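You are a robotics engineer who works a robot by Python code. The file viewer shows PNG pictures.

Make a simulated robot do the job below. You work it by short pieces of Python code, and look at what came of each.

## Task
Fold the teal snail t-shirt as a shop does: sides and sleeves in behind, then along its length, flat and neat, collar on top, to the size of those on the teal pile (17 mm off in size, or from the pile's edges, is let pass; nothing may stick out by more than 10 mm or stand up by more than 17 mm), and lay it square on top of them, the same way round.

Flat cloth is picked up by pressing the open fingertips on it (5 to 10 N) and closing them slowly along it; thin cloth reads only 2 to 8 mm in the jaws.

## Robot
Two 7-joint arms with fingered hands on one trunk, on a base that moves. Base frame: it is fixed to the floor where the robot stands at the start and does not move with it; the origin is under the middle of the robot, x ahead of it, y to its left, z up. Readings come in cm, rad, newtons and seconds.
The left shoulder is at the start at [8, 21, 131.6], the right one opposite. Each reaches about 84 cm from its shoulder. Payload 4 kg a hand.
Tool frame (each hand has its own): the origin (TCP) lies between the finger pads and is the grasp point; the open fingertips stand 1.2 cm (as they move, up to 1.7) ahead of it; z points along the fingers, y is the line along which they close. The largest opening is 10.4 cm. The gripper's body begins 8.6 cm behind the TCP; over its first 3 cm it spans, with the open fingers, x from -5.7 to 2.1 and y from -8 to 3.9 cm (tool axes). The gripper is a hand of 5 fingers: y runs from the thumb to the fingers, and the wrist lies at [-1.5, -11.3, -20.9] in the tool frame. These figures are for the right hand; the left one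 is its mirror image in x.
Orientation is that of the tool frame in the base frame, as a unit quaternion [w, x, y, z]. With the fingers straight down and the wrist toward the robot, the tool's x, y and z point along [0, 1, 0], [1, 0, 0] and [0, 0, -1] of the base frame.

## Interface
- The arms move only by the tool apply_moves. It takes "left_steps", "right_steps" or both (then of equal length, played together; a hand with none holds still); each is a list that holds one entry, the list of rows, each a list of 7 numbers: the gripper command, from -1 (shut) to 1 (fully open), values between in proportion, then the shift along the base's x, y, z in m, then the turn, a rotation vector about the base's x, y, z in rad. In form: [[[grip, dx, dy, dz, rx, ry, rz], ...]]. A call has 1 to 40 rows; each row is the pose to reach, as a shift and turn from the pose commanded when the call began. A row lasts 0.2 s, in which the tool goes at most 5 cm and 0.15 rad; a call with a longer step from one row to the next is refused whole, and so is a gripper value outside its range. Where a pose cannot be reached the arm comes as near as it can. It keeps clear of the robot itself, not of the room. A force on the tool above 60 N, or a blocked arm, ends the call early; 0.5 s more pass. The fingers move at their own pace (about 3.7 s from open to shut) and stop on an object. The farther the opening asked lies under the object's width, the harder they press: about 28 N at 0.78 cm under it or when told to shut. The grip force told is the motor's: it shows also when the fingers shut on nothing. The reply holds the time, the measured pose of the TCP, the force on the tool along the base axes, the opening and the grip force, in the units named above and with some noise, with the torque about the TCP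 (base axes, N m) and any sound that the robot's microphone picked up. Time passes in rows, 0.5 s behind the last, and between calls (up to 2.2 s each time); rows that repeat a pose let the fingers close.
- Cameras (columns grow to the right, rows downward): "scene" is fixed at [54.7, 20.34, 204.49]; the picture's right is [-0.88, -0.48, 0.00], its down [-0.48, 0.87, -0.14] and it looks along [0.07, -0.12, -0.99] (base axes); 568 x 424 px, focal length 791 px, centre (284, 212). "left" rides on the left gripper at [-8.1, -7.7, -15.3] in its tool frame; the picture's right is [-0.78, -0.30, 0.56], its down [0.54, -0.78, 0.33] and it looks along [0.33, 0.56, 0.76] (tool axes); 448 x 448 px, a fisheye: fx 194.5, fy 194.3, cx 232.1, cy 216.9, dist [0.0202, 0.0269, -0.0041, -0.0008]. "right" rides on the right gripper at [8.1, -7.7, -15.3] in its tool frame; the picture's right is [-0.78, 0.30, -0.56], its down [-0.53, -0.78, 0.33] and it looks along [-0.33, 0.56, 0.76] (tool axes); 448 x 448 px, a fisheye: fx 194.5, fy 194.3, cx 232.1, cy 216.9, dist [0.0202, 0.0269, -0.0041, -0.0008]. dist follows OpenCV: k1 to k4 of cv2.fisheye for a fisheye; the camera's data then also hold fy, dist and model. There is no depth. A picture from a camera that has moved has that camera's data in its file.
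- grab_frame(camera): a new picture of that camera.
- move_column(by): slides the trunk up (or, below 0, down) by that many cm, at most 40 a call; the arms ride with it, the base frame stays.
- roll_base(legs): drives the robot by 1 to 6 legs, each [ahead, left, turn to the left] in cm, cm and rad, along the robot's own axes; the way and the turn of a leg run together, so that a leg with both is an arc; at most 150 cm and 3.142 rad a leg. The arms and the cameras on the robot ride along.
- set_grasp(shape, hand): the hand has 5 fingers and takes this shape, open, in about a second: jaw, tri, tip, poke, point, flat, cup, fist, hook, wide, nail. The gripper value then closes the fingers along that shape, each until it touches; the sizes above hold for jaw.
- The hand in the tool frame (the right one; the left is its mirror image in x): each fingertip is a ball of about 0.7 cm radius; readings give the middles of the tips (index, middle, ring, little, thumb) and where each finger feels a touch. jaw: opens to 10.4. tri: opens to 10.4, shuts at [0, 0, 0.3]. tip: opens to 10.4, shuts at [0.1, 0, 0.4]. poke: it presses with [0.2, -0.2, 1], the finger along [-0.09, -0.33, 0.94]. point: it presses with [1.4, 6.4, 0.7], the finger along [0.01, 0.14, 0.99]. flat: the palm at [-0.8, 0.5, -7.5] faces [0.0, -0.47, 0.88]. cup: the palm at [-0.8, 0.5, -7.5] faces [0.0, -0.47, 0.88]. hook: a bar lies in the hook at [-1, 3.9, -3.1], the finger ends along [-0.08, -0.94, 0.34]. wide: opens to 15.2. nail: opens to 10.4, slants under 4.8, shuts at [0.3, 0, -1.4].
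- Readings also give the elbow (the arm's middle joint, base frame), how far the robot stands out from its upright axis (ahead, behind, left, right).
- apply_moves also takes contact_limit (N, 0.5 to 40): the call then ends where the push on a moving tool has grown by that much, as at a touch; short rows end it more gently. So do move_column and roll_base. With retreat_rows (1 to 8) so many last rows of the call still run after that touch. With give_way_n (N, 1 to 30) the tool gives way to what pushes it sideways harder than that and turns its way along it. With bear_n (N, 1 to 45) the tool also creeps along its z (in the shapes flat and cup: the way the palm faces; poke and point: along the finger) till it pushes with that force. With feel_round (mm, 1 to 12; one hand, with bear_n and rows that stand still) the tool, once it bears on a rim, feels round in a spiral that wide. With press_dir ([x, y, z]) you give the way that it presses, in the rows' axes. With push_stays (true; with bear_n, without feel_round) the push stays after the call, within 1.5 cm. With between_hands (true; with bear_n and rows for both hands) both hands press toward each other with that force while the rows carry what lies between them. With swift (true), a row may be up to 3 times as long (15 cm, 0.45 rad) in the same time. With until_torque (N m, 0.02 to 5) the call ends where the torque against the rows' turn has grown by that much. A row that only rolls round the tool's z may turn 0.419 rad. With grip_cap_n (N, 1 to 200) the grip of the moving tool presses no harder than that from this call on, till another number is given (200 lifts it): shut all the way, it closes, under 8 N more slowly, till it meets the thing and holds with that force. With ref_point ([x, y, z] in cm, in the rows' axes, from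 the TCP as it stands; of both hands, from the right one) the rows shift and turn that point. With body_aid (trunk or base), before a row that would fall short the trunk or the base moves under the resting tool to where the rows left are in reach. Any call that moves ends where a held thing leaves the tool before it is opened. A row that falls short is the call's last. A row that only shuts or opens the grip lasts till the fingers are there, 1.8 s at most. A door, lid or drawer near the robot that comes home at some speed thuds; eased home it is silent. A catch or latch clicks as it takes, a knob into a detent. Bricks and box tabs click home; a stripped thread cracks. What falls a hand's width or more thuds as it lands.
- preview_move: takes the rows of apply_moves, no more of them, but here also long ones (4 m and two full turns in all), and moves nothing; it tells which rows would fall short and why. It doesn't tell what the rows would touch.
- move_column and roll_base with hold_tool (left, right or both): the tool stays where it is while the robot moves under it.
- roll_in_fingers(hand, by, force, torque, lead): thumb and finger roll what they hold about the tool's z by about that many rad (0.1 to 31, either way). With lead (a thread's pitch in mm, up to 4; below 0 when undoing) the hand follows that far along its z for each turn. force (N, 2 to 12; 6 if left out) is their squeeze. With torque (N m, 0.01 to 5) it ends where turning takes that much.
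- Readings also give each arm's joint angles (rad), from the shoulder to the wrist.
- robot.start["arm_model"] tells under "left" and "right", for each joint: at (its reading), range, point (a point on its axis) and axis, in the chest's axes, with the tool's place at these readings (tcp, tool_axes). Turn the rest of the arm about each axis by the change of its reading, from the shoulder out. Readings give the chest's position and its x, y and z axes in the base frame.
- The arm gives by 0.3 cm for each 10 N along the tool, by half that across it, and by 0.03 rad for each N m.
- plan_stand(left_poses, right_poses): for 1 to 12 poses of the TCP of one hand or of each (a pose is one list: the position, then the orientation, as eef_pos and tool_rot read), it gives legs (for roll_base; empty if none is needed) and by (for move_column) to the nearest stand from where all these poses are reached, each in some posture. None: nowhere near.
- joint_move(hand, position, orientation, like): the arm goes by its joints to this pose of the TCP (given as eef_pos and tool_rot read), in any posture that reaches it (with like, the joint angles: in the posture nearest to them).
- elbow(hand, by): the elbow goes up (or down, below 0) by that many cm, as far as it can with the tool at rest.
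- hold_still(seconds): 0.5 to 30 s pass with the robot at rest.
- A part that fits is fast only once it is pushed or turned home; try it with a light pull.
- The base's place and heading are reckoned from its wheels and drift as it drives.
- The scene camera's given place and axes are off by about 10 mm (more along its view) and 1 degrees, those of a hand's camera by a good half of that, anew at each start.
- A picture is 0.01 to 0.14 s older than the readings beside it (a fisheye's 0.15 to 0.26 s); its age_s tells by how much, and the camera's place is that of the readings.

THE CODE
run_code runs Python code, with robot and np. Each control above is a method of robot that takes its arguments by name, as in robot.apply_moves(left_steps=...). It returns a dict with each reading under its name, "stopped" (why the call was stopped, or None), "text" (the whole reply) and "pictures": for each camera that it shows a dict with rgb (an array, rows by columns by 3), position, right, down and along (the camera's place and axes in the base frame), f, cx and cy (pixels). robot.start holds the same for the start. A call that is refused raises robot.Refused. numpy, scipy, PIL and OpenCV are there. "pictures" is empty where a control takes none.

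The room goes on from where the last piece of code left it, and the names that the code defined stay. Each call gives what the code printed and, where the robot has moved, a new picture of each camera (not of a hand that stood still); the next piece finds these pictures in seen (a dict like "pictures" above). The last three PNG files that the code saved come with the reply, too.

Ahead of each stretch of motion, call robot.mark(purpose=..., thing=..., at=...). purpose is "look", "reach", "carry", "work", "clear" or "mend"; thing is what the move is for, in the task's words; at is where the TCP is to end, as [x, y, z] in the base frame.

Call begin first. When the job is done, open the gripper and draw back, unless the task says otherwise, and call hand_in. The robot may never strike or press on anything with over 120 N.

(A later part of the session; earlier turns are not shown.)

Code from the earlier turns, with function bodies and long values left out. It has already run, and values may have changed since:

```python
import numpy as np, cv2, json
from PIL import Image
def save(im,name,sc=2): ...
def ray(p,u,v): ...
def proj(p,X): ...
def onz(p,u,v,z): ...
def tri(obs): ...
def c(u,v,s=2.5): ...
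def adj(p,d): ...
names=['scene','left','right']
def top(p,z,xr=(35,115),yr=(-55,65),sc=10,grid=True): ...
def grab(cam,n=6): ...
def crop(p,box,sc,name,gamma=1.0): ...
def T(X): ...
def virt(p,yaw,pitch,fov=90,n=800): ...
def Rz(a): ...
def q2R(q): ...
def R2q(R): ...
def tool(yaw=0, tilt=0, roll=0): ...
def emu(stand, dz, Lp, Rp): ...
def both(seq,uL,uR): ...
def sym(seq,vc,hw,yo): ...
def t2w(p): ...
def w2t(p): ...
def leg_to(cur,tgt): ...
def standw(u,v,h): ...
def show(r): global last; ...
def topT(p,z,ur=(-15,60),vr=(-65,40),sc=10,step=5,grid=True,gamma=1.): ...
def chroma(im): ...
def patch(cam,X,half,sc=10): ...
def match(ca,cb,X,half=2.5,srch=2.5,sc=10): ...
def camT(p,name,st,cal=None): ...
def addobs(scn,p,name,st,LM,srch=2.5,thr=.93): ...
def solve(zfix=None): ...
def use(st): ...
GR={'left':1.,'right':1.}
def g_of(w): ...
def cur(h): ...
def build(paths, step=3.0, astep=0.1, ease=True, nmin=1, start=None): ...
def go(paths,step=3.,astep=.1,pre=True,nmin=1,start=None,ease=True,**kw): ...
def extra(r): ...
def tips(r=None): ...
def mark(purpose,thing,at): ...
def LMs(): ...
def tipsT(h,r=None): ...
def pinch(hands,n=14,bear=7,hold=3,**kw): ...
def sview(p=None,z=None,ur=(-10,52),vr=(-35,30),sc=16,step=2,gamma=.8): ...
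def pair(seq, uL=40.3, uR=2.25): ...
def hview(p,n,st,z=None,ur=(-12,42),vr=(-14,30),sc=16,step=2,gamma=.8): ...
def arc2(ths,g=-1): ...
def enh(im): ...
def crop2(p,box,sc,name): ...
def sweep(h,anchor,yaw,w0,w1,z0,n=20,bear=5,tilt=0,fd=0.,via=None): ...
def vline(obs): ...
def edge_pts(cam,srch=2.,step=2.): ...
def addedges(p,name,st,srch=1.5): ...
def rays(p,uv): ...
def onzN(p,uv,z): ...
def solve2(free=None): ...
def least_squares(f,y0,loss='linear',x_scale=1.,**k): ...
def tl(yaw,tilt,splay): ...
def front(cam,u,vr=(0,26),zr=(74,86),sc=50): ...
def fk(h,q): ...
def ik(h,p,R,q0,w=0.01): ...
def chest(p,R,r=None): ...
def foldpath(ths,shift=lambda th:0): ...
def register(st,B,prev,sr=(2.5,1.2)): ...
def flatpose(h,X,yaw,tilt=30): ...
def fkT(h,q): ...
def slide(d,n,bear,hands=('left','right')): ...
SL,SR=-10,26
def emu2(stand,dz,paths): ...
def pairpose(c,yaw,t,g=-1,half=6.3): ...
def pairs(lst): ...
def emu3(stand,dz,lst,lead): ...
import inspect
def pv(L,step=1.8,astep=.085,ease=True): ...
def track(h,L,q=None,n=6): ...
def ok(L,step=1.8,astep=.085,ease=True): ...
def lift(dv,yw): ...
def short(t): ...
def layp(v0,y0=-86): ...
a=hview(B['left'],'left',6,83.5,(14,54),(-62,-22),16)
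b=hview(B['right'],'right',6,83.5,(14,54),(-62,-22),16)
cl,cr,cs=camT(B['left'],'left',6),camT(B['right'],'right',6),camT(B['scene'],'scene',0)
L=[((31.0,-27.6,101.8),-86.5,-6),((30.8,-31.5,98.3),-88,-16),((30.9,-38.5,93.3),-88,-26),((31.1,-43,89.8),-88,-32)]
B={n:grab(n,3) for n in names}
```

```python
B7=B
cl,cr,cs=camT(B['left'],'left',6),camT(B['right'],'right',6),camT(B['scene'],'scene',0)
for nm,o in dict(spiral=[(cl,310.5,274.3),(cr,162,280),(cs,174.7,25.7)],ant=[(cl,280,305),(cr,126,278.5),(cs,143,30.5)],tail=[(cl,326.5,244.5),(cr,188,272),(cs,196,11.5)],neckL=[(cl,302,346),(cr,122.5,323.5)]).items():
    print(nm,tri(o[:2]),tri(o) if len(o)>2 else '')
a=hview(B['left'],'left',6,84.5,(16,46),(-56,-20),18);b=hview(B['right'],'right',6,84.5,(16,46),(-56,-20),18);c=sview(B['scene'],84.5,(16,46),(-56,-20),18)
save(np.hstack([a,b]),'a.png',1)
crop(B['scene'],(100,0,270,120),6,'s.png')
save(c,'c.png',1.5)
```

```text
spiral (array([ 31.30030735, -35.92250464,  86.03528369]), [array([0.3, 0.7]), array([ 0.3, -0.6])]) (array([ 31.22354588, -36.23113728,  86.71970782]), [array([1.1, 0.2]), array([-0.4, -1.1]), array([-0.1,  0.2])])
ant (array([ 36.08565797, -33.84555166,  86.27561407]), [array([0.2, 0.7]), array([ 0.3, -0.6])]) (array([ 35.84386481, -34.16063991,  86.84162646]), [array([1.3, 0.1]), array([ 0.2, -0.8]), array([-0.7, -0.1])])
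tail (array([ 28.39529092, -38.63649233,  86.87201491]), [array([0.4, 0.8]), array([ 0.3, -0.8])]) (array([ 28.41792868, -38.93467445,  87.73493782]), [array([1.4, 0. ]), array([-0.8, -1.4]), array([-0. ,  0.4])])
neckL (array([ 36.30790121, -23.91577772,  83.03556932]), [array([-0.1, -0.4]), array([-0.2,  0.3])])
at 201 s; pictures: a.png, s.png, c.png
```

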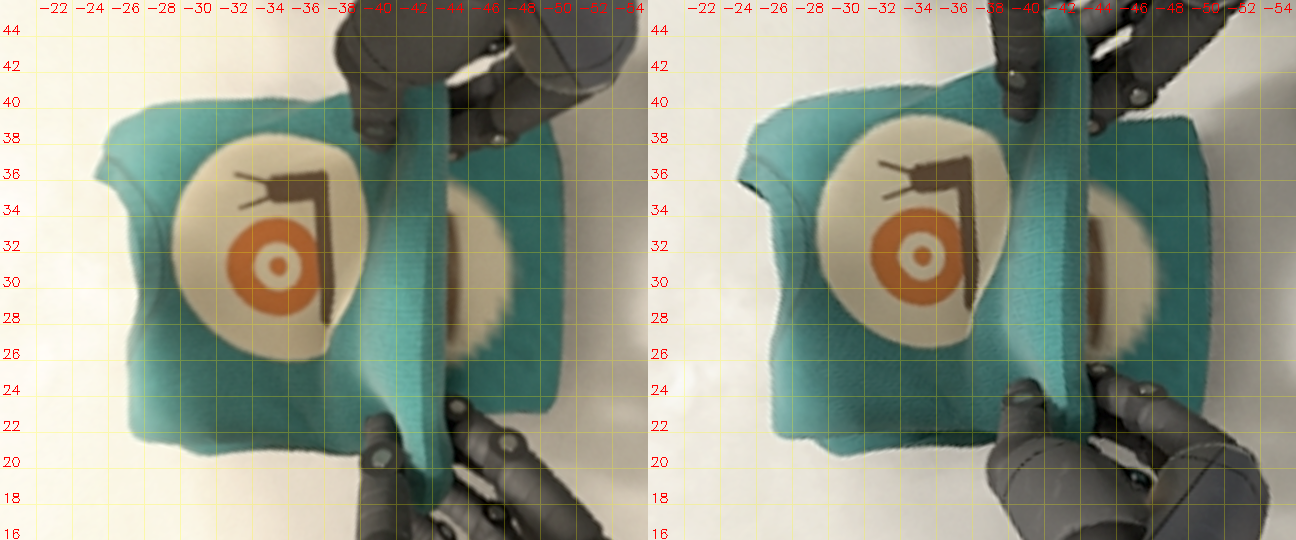

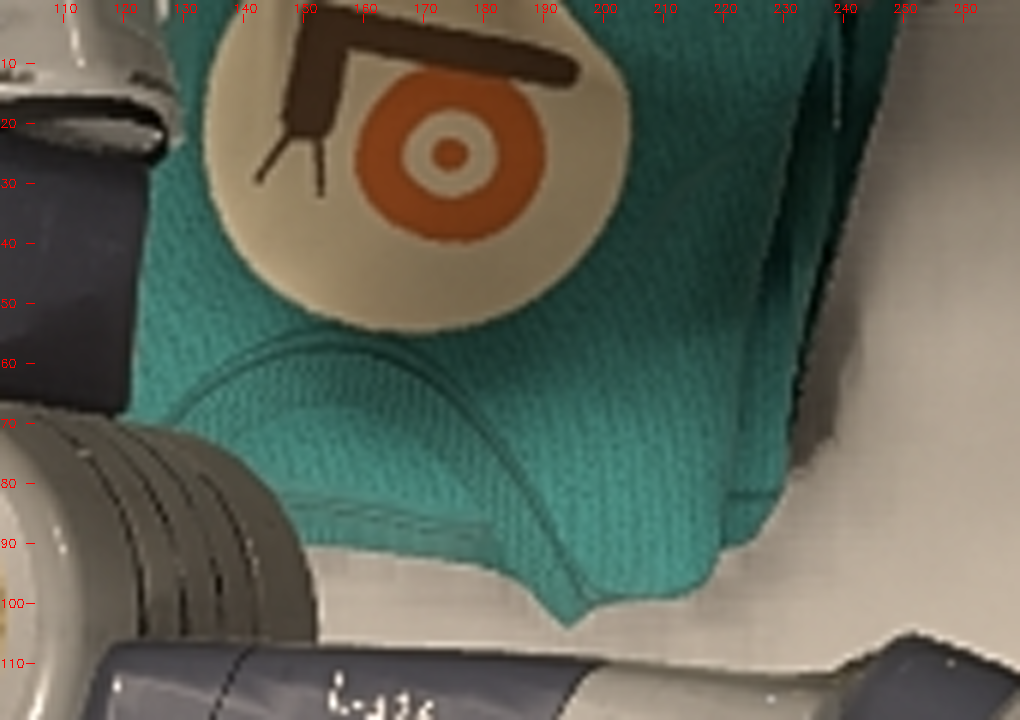

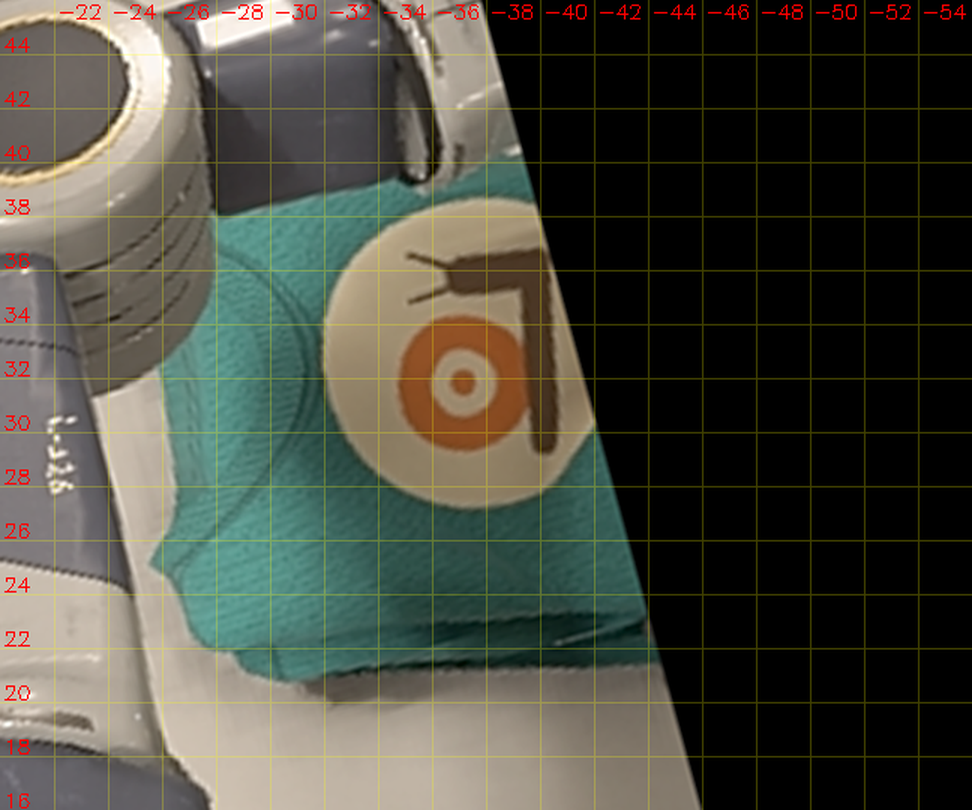

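```python
mark('carry','teal snail t-shirt',(31.3,-48.2,86.9))
L=[((31.2,-46,88.4),-88,-34),((31.3,-48.2,86.9),-88,-36)]
r=go(pairs(L),step=.6,astep=.06,contact_limit=9)
for h in('left','right'): print(h,np.round(tipsT(h),1).tolist())
B={n:grab(n,3) for n in names}
a=hview(B['left'],'left',6,85,(16,46),(-56,-20),18);b=hview(B['right'],'right',6,85,(16,46),(-56,-20),18);c=sview(B['scene'],85,(16,46),(-56,-20),18)
save(np.hstack([a,b]),'a.png',1)
save(np.hstack([B['left']['rgb'],B['right']['rgb']]),'b.png',1.6)
save(c,'c.png',1.5)
```

```text
t 203.9 stopped: None base [41.13, -7.6, -0.625] chest z 119.65
left [ 37.61 -48.07  86.86] open 0.33 grip 16.0 F [-0.9, 0.3, -2.5] elbow [ 29. -23. 110.]
right [ 24.92 -48.47  86.87] open 0.27 grip 16.2 F [-2.7, 2.1, 3.1] elbow [-13. -62. 105.]
  > left joints allow a turn about the tool's z of: [0.349, -1.745]
  > right joints allow a turn about the tool's z of: [1.571, -3.142]
left [[37.0, -48.7, 86.0], [38.6, -48.5, 85.8], [40.4, -47.9, 86.1], [42.1, -48.7, 86.9], [37.5, -47.3, 87.2]]
right [[25.7, -49.0, 86.3], [24.1, -48.7, 85.6], [22.5, -48.0, 85.7], [20.6, -48.5, 86.1], [24.8, -47.5, 87.2]]
at 204 s; pictures: scene, right, left, a.png, b.png, c.png
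```

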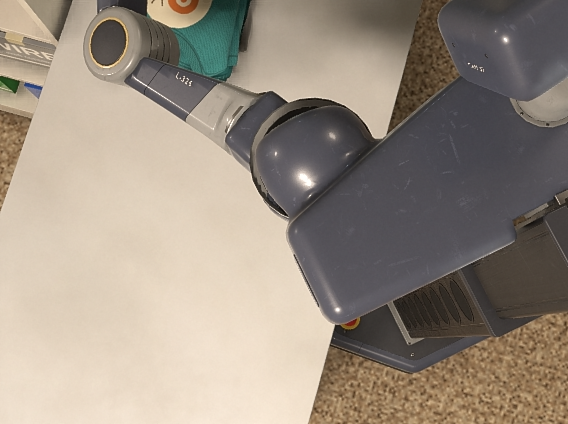

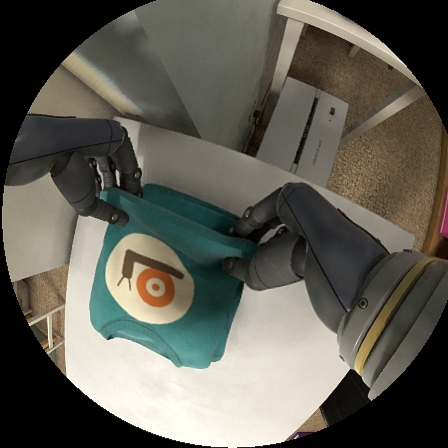

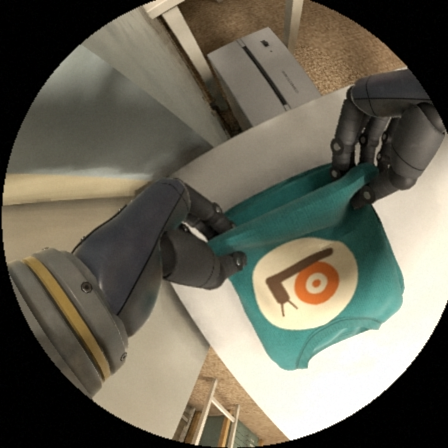

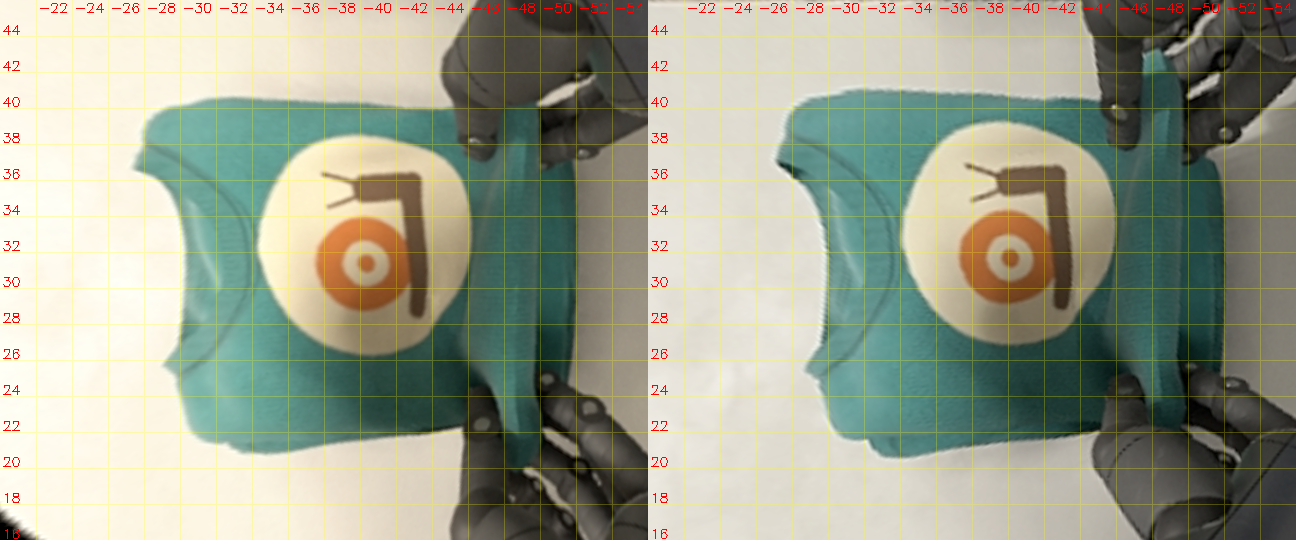

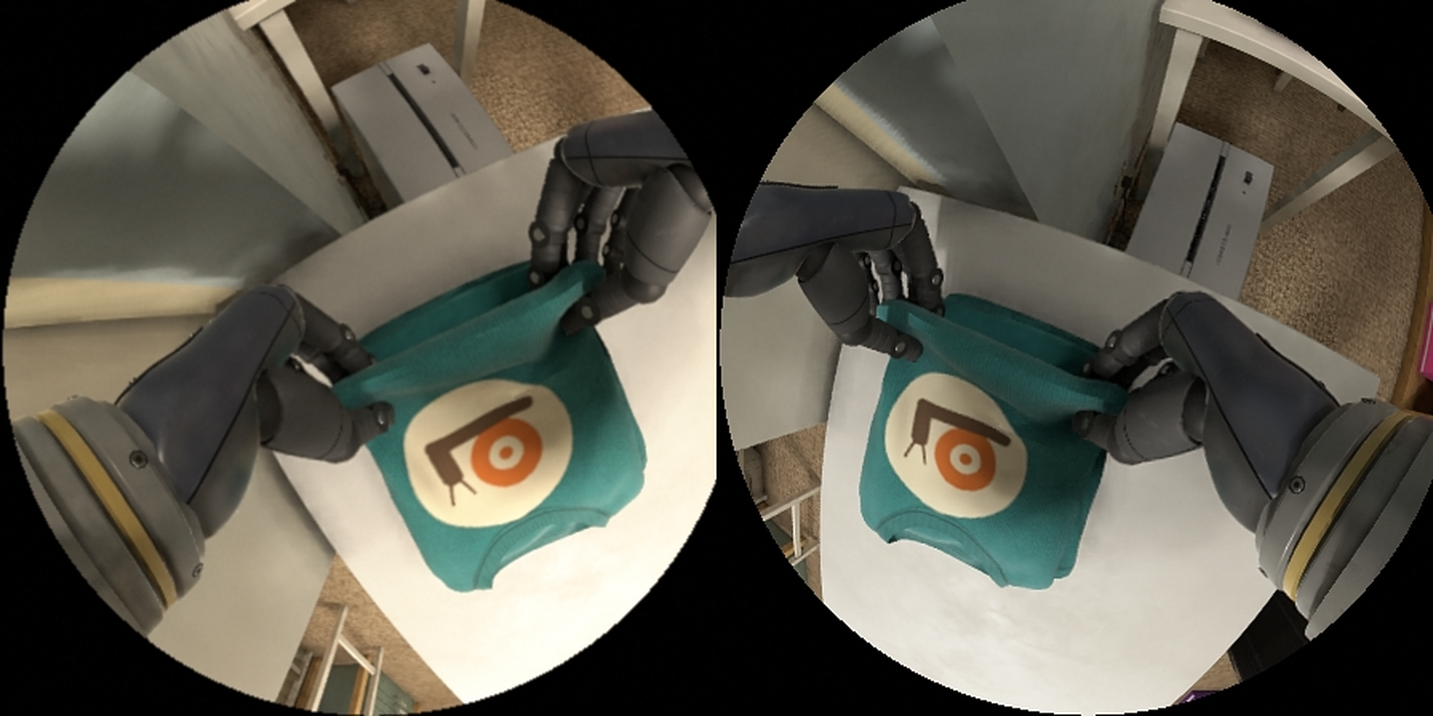

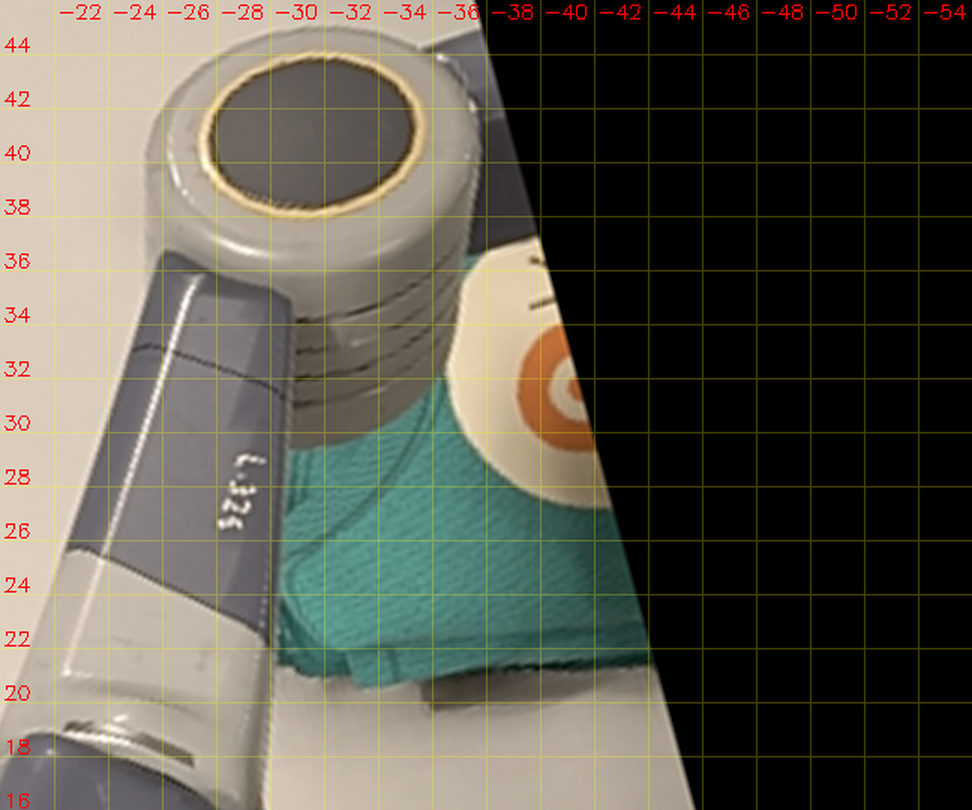

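```python
B8=B
cl,cr,cs=camT(B['left'],'left',6),camT(B['right'],'right',6),camT(B['scene'],'scene',0)
crop(B['left'],(205,150,415,380),4.5,'l.png',.8);crop(B['right'],(75,170,275,380),4.5,'r.png',.8)
def pix(cam,z,u,v): return proj(cam,np.array([u,v,z]))
def st2(a,b,z=85):
    return tri([(cl,*pix(cl,z,*a)),(cr,*pix(cr,z,*b))])
f=lambda x,y:(46-y/18,-20-(x%648)/18)
for nm,a,b in(('neckL',(133,168),(776,163)),('neckR',(162,365),(805,369)),('spiral',(366,263),(1010,258)),('ant',(322,173),(965,164)),('tail',(417,317),(1061,309)),('head',(421,175),(1065,167))):
    print(nm,st2(f(*a),f(*b)))
```

```text
neckL (array([ 36.5612476 , -28.00805029,  85.62859337]), [array([0.1, 0.7]), array([ 0.3, -0.5])])
neckR (array([ 25.49149104, -28.13513365,  84.36271572]), [array([0.2, 0.6]), array([ 0.2, -0.5])])
spiral (array([ 31.43140601, -40.67050411,  85.7799799 ]), [array([0.3, 0.8]), array([ 0.3, -0.7])])
ant (array([ 36.14129062, -38.67965938,  86.33536762]), [array([0.3, 1. ]), array([ 0.4, -0.8])])
tail (array([ 28.64053747, -43.60407119,  86.25544078]), [array([0.4, 0.8]), array([ 0.3, -0.8])])
head (array([ 36.03859966, -43.81938876,  86.27271054]), [array([0.4, 0.8]), array([ 0.3, -0.7])])
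at 204 s; pictures: l.png, r.png
```

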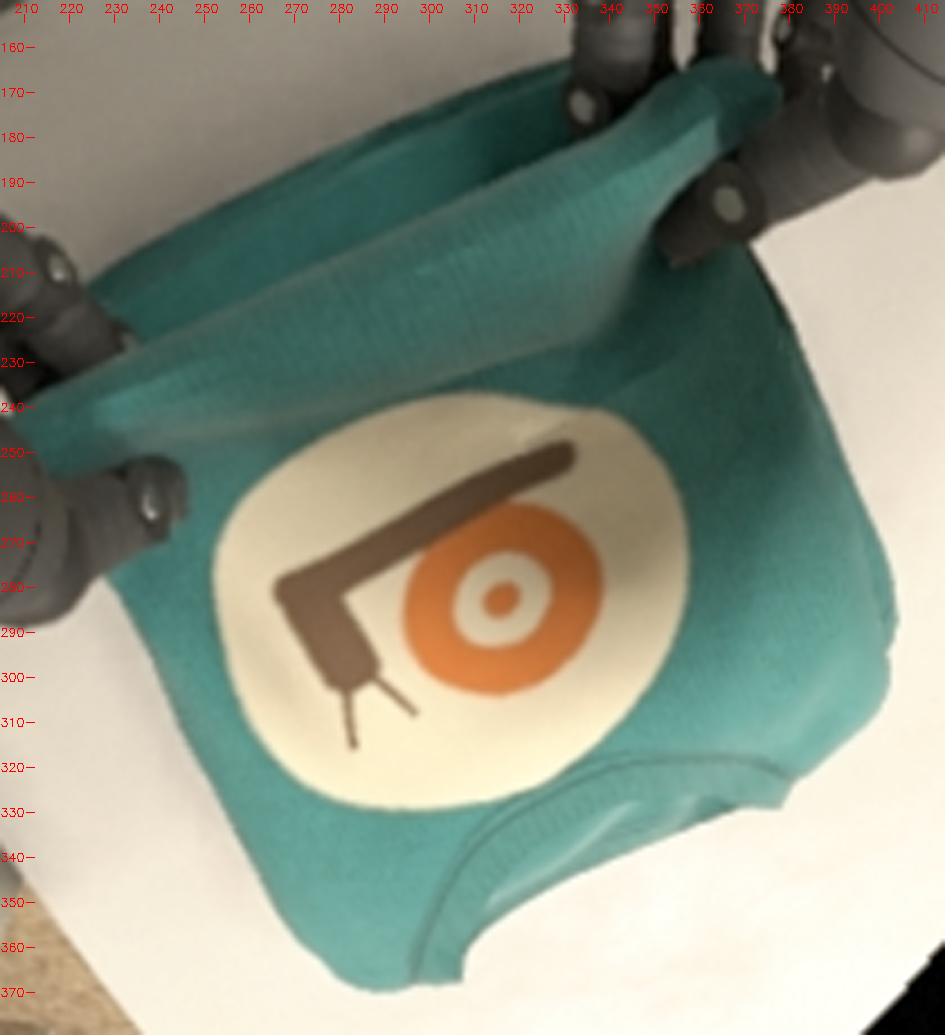

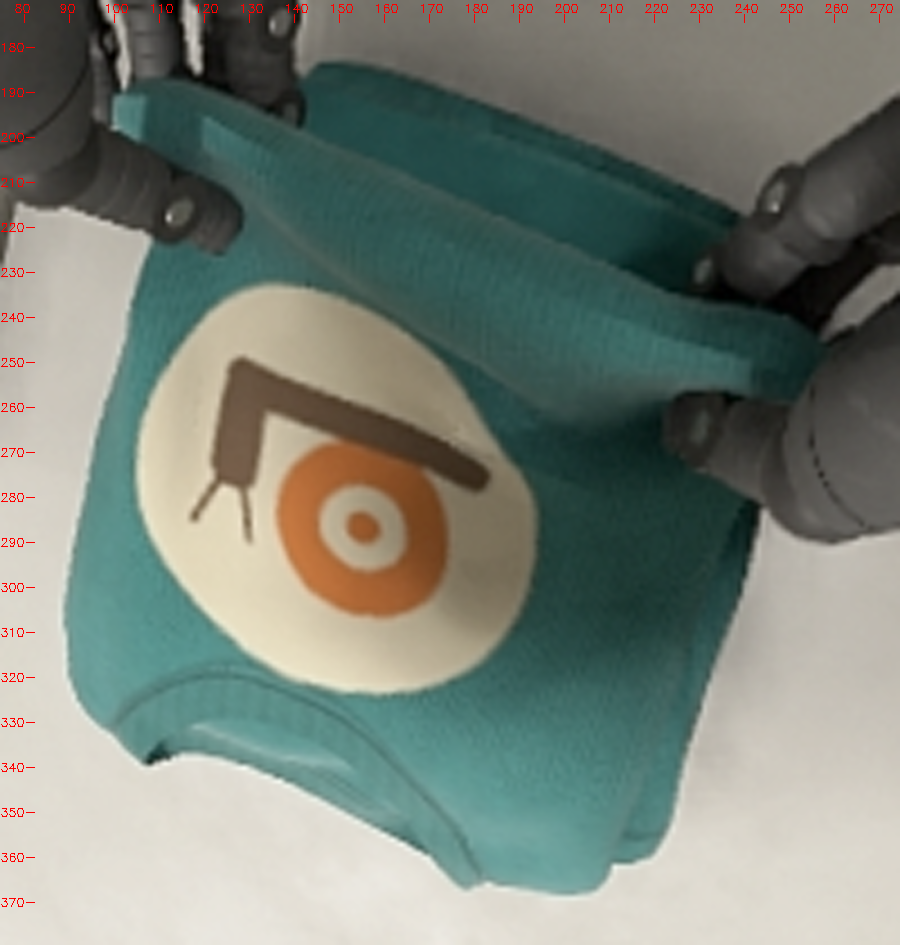

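```python
mark('carry','teal snail t-shirt',(31.3,-49.0,86.7))
r=go(pairs([((31.3,-49.0,86.7),-88,-38)]),step=.4,astep=.05,nmin=3,contact_limit=9)
mark('clear','teal snail t-shirt',(31.3,-51,93))
L=[((31.3,-49.1,86.9),-88,-38,g_of(2.0)),((31.3,-50.0,87.4),-88,-38,g_of(3.6)),((31.3,-51.0,88.2),-88,-36,g_of(4.8)),((31.3,-51.2,90.5),-88,-32,g_of(4.8)),((31.3,-50.5,94),-88,-26,g_of(4.8))]
rows=build(pairs(L),.55,.05,False);print(len(rows['left_steps'][0]),[round((x[0]+1)*5.2,1) for x in rows['left_steps'][0]])
```

```text
t 205.2 stopped: None base [41.13, -7.6, -0.625] chest z 119.65
left [ 37.54 -48.79  86.72] open 0.33 grip 15.9 F [0.2, 1.2, -1.7] elbow [ 28. -25. 111.]
right [ 25.02 -49.24  86.76] open 0.24 grip 16.1 F [-3.5, 2.2, 2.0] elbow [-14. -62. 105.]
  > left joints allow a turn about the tool's z of: [0.175, -1.745]
  > right joints allow a turn about the tool's z of: [1.396, -2.967]
16 [2.5, 3.3, 3.9, 4.4, 4.8, 4.8, 4.8, 4.8, 4.8, 4.8, 4.8, 4.8, 4.8, 4.8, 4.8, 4.8]
at 205 s; pictures: scene, right, left
```

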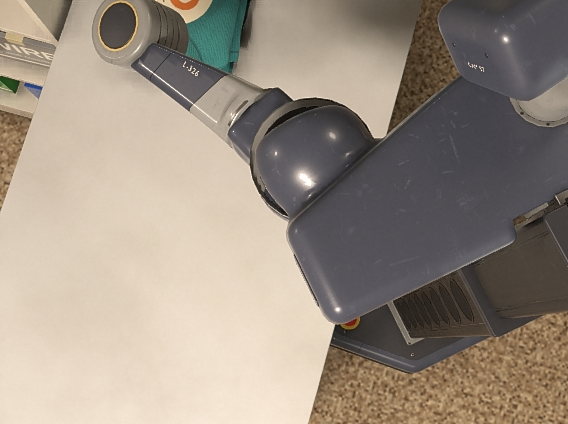

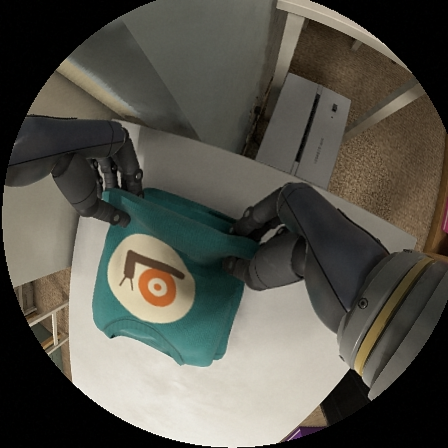

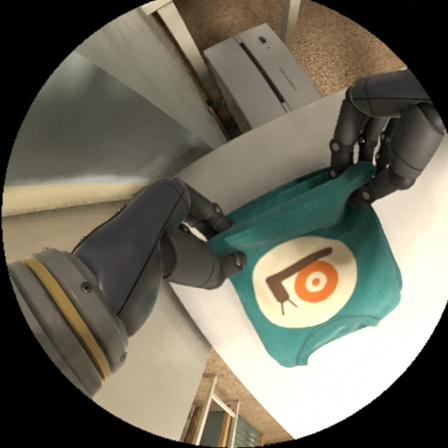

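```python
mark('clear','teal snail t-shirt',(31.3,-50.5,94))
GR['left']=GR['right']=g_of(1.9)
L=[((31.3,-50.0,87.3),-88,-38,g_of(3.5)),((31.3,-51.0,88.1),-88,-36,g_of(4.8)),((31.3,-51.2,90.5),-88,-32,g_of(4.8)),((31.3,-50.5,94),-88,-26,g_of(4.8))]
rows=build(pairs(L),.55,.05,True)
for k in rows: rows[k]=[[[g_of(1.9),0,0,0,0,0,0]]+rows[k][0]]
tx=robot.preview_move(**rows)['text'];print(tx[:200])
if 'every row' in tx:
    r=robot.apply_moves(**rows);GR['left']=GR['right']=g_of(4.8);show(r);extra(r)
B={n:grab(n,3) for n in names}
a=hview(B['left'],'left',6,85.3,(16,46),(-56,-20),18);b=hview(B['right'],'right',6,85.3,(16,46),(-56,-20),18);c=sview(B['scene'],85.3,(16,46),(-56,-20),18)
save(np.hstack([a,b]),'a.png',1)
save(np.hstack([B['left']['rgb'],B['right']['rgb']]),'b.png',1.6)
```

```text
every row is in reach
left fingertips at the last pose, as now bent (base frame): [[101.6, -25.4, 93.3], [103.2, -24.9, 93.0], [104.7, -23.9, 93.3], [106.5, -24.1, 94.1], [101.7, -23.8, 94.2]]
right f
t 210.2 stopped: None base [41.13, -7.6, -0.625] chest z 119.67
left [ 37.61 -50.2   94.02] open 4.74 grip 0.0 F [-0.3, -0.4, -2.9] elbow [ 30. -21. 112.]
right [ 25.03 -50.68  94.01] open 4.62 grip 0.1 F [-2.1, -0.4, 0.9] elbow [-12. -63. 110.]
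  > left joints allow a turn about the tool's z of: [0.524, -2.094]
  > right joints allow a turn about the tool's z of: [1.745, -5.411]
at 210 s; pictures: scene, right, left, a.png, b.png
```

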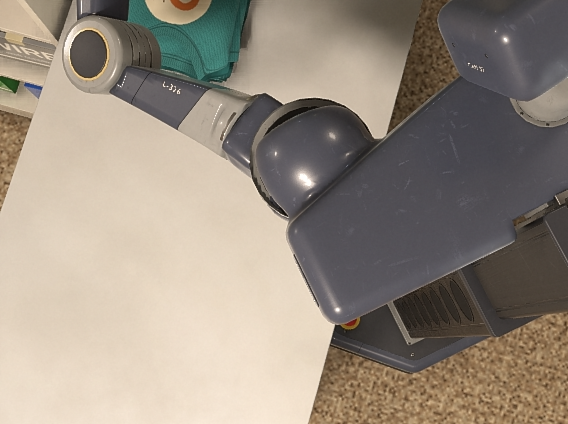

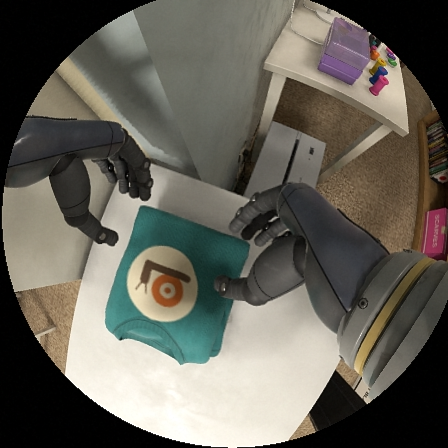

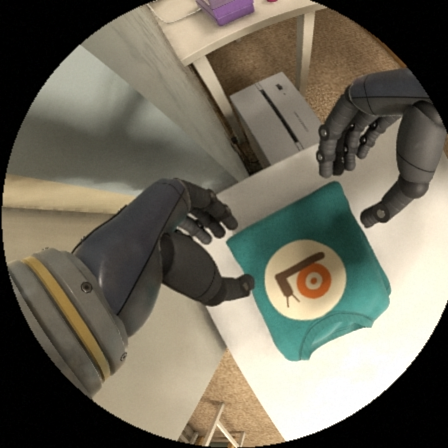

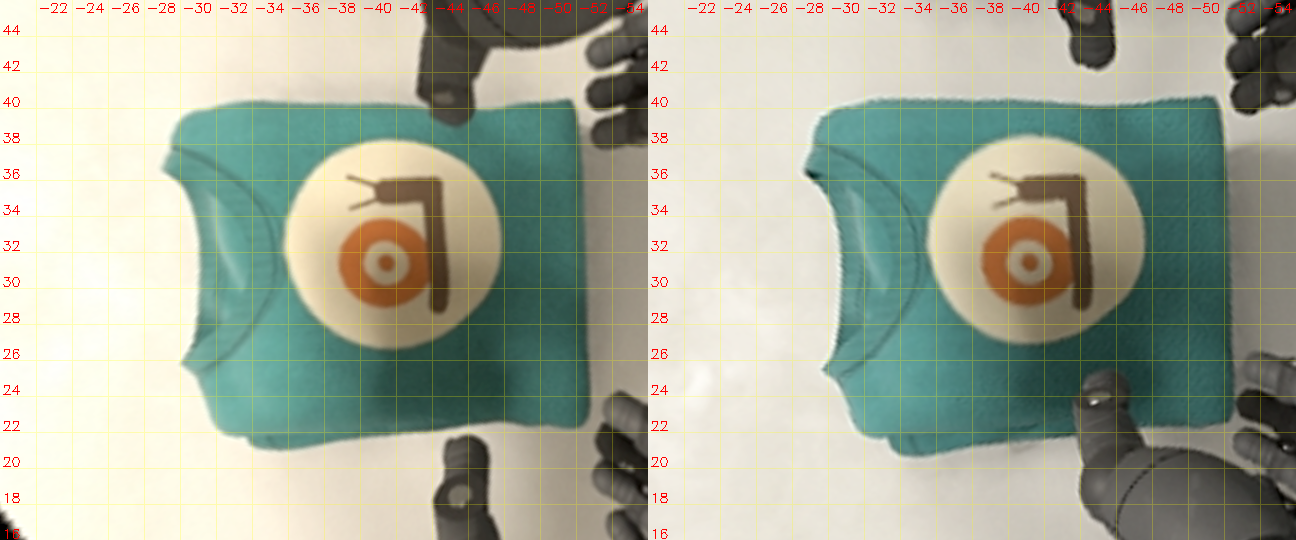

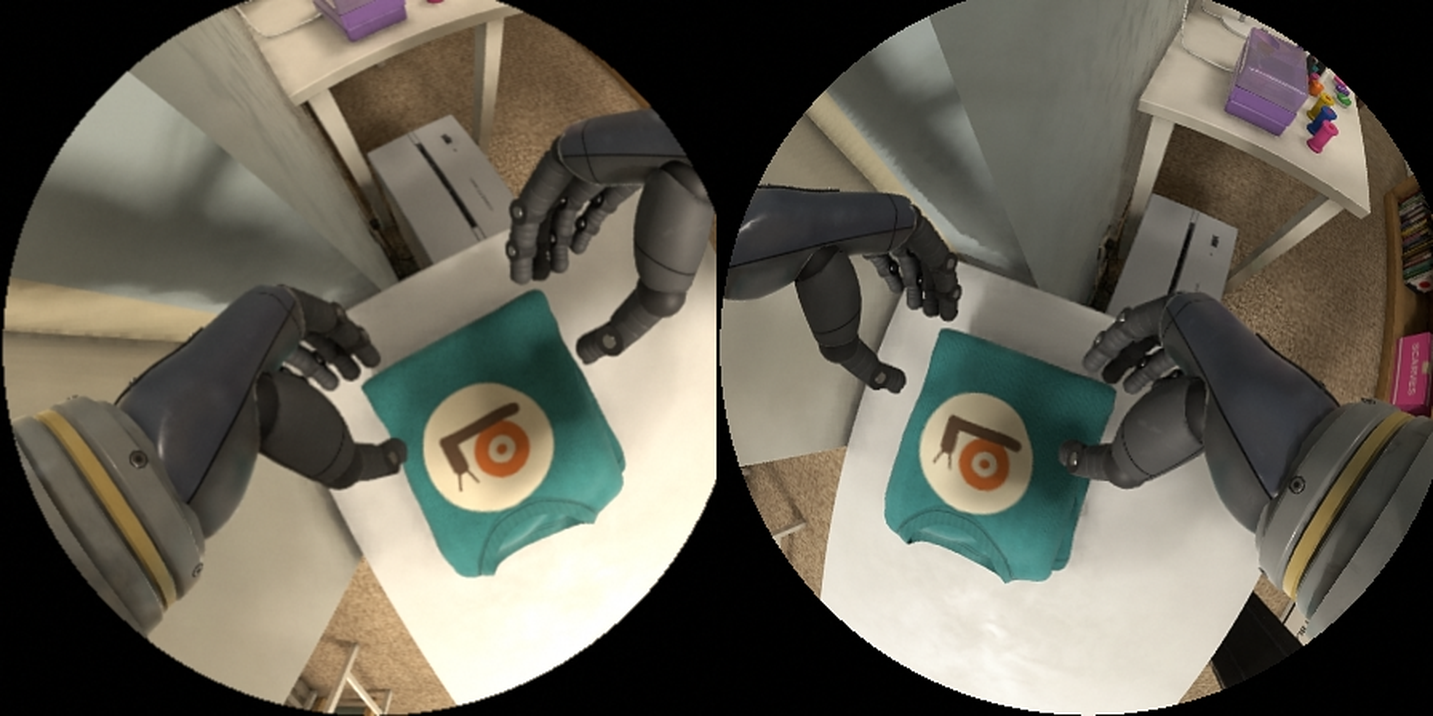

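```python
B9=B
S0=robot.start['pictures']['scene']
S9=grab('scene',6)
def two(p,q,box,sc,name,g=.75):
    crop(p,box,sc,'t1.png',g);a=np.array(Image.open('t1.png'));crop(q,box,sc,'t1.png',g);b=np.array(Image.open('t1.png'));Image.fromarray(np.hstack([a,b])).save(name)
two(S0,S9,(180,0,265,95),9,'s2.png')
a=sview(S0,83.3,(18,42),(-46,-24),30);b=sview(S9,85,(18,42),(-46,-24),30)
save(np.hstack([a,b]),'a.png',1)
crop(B['right'],(95,195,265,375),6,'r.png',.7)
for n in names: print(n,np.round(camT(B[n],n,0 if n=='scene' else 6)['position'],1))
```

```text
scene [  0.2   5.6 203.4]
left [ 32.4 -50.7 112.2]
right [ 25.5 -51.1 113.6]
at 210 s; pictures: s2.png, a.png, r.png
```

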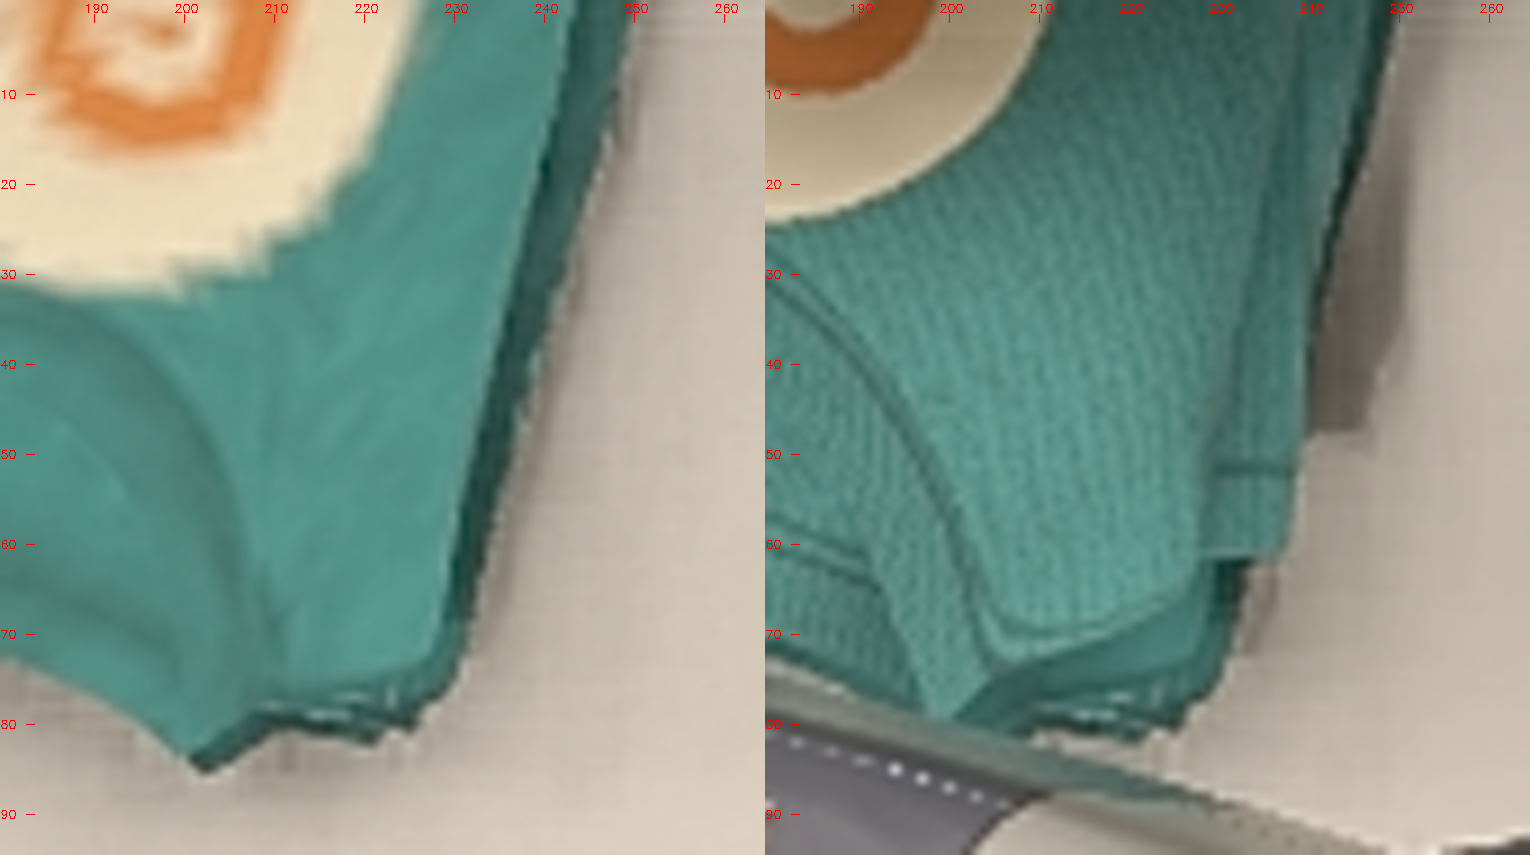

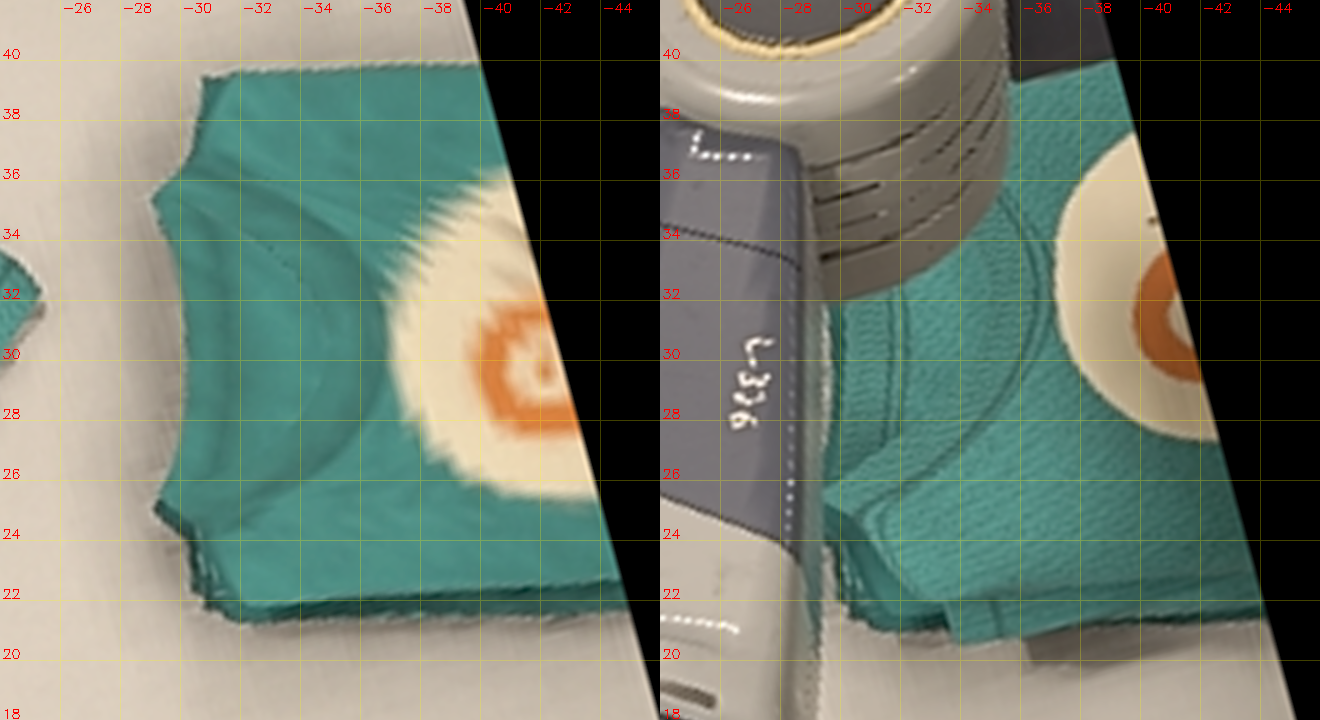

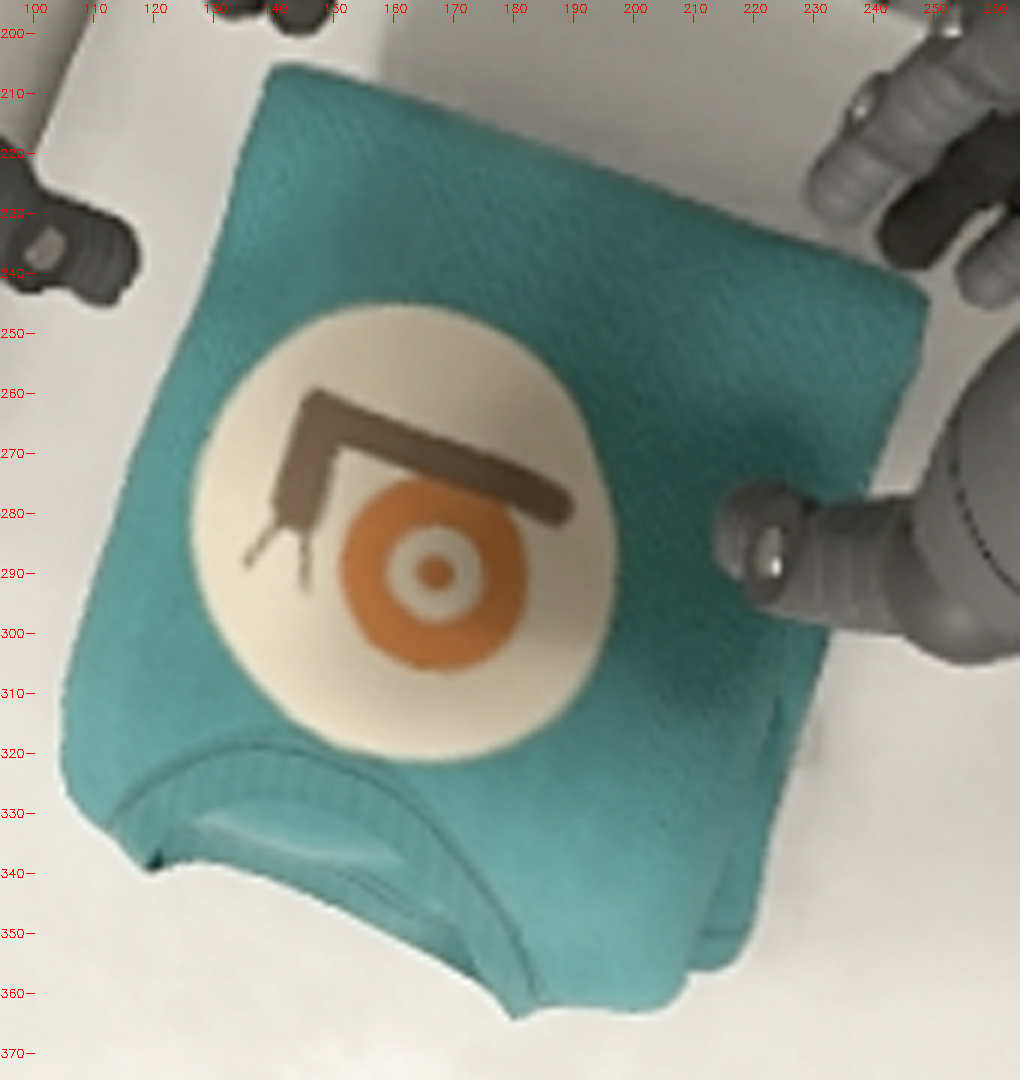

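```python
from scipy.ndimage import gaussian_filter
def sweepz(c1,c2,ur=(19,43),vr=(-55,-27),zs=np.arange(82,89.01,.1),sc=8,win=7,du=0.,dv=0.):
    us=np.arange(ur[1],ur[0],-1/sc);vs=np.arange(vr[1],vr[0],-1/sc);U,V=np.meshgrid(us,vs,indexing='ij');out=[]
    g=[np.log(c['rgb'].astype(np.float32).mean(-1)+8) for c in(c1,c2)]
    for z in zs:
        X=np.stack([U,V,np.full_like(U,z)],-1);I=[]
        for c,gg,d in((c1,g[0],0),(c2,g[1],1)):
            uv=proj(c,X+d*np.array([du,dv,0])).astype(np.float32);a=cv2.remap(gg,uv[...,0],uv[...,1],cv2.INTER_CUBIC);I.append(gaussian_filter(a,.8)-gaussian_filter(a,4))
        out.append(gaussian_filter(I[0]*I[1],win)/np.sqrt(gaussian_filter(I[0]**2,win)*gaussian_filter(I[1]**2,win)+1e-12))
    out=np.array(out);return zs[out.argmax(0)],out.max(0),us,vs
BL,BR=grab('left',8),grab('right',8)
cl,cr=camT(BL,'left',6),camT(BR,'right',6)
Z,Q,us,vs=sweepz(cl,cr,dv=0.2)
print('   ',' '.join('%5.0f'%v for v in vs[8::16]))
for i in range(8,len(us),12): print('%4.1f'%us[i],' '.join(('%5.1f'%Z[i,j] if Q[i,j]>.6 else '    .') for j in range(8,len(vs),16)))
def thumbpose(X,yaw,tilt,roll=0):
    R=tool(yaw,tilt,roll);return np.array(X,float)-R@np.array([0,-6,.2]),R
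pA,RA=thumbpose((25.0,-31.6,88.5),-5,25)
for pl,yl,tl_ in(((36,-6,100),-60,5),((38,-8,100),-75,5),((32,-2,100),-45,10)):
    paths={'left':[((38,-36,99),tl(-85,-14,SL),g_of(6)),((38,-20,101),tl((-85+yl)/2,-3,SL),g_of(8)),(pl,tl(yl,tl_,SL),1)],
           'right':[((24.5,-48,96),tl(-70,-14,20),g_of(6.5)),((26,-40,96),tl(-38,6,10),g_of(9)),(pA,RA,1)]}
    rows=build(paths,3,.1);print(len(rows['left_steps'][0]),robot.preview_move(**rows)['text'].split('left fingertips')[0][:300])
```

```text
-28   -30   -32   -34   -36   -38   -40   -42   -44   -46   -48   -50   -52   -54
42.0  85.1  86.0  86.0  85.8  85.9  86.1  86.2     .     .     .     .  85.7     .     .
40.5  85.9  86.3  86.1  85.8  85.9  86.2  86.2  86.1     .     .     .  86.2  84.4  84.1
39.0  86.4  86.5  86.1  85.9  86.0  86.2  86.3  86.2     .     .  86.4  86.3  84.4     .
37.5  84.0  88.7  85.9  86.0  86.1  86.3  86.3  86.1  85.9  85.6  85.4  86.4  82.0     .
36.0  83.7  83.7     .  85.9  86.2  86.3  85.8  85.9  85.9  85.5  85.3  86.2  84.3  82.0
34.5  82.3  82.9  84.7  85.7  86.2  86.3  85.8  85.8  85.8  85.3  84.9  85.8  86.1  84.6
33.0  82.0  82.4  83.7  85.3  86.0  86.2  85.8  85.6  85.4  85.4  85.6  86.3  86.6  86.6
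31.5  82.4  82.5  83.6  84.9  85.3  85.6  85.5  85.5  85.5  86.1  86.3  86.6  86.2  86.1
30.0  84.5  86.7  84.3  85.3  85.5  85.5  85.3  85.6  85.9  86.3  86.3  86.4  85.7  85.5
28.5  84.9  86.7  87.9  85.7  85.6  85.7  85.7  85.9  86.3  86.5  86.4  86.6  85.1  84.8
27.0  84.5  85.1  85.3  85.8  85.8  85.8  86.0  86.4  86.5  86.6  86.5  86.6  85.8  82.0
25.5  83.9  84.2  85.0  85.6  86.3  85.9  86.1  86.4     .     .  85.6  85.9  82.0     .
24.0  83.5  83.6  84.3  85.1  85.7     .  85.0     .     .     .     .  85.0     .     .
22.5  83.1  83.8  84.5  84.3  84.5  84.4  84.5  84.2     .     .     .  84.9     .     .
21.0  83.1  84.3  84.6  83.9  84.3  84.4  84.4  84.2     .     .     .     .     .     .
19.5     .  84.3  84.1  83.8  84.3  84.5  84.4     .  88.3  88.4     .     .     .     .
22 every row is in reach

22 every row is in reach

22 left hand would fall short: row 20, 21, 22 (row 20: joint 1, 6 at its end (1 is at the shoulder); short by 1.3 cm and 0.017 rad; another posture of the arm reaches the last pose; with body_aid the robot looks for a place from which the rows are in reach)
at 210 s; pictures: scene
```

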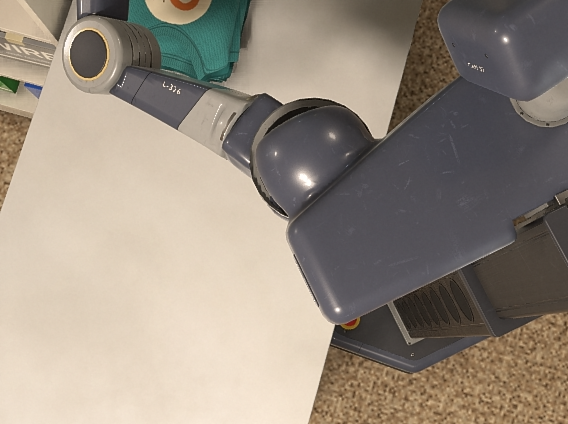

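```python
mark('reach','teal snail t-shirt (near shoulder)',pA)
pl,yl,tl_=(38,-8,101),-72,5
paths={'left':[((38,-36,99),tl(-85,-14,SL),g_of(6)),((38,-20,101),tl((-85+yl)/2,-3,SL),g_of(8)),(pl,tl(yl,tl_,SL),1)],
       'right':[((24.5,-48,96),tl(-70,-14,20),g_of(6.5)),((26,-40,96),tl(-38,6,10),g_of(9)),(pA,RA,1)]}
r=go(paths,2.8,.09,contact_limit=None) if False else go(paths,2.8,.09)
print(np.round(tipsT('right'),1).tolist())
B={n:grab(n,4) for n in names}
save(np.hstack([B['left']['rgb'],B['right']['rgb']]),'b.png',1.8)
a=sview(S0,83.3,(18,44),(-46,-24),30);b=sview(B['scene'],85.5,(18,44),(-46,-24),30)
save(np.hstack([a,b]),'a.png',1)
```

```text
t 215.5 stopped: None base [41.13, -7.6, -0.625] chest z 119.6
left [ 38.02  -7.92 101.01] open 10.38 grip 0.1 F [-0.3, -2.1, -0.5] elbow [ 15.   9. 103.]
right [ 30.38 -32.02  91.15] open 9.99 grip 0.0 F [-1.6, 0.6, 0.6] elbow [ -4. -57. 114.]
  > left joints allow a turn about the tool's z of: [1.571, -2.967]
  > right joints allow a turn about the tool's z of: [2.269, -2.618]
[[35.9, -31.9, 93.3], [35.8, -33.6, 93.2], [35.5, -35.3, 93.5], [34.3, -36.7, 95.3], [24.9, -31.6, 88.5]]
at 215 s; pictures: scene, right, left, b.png, a.png
```

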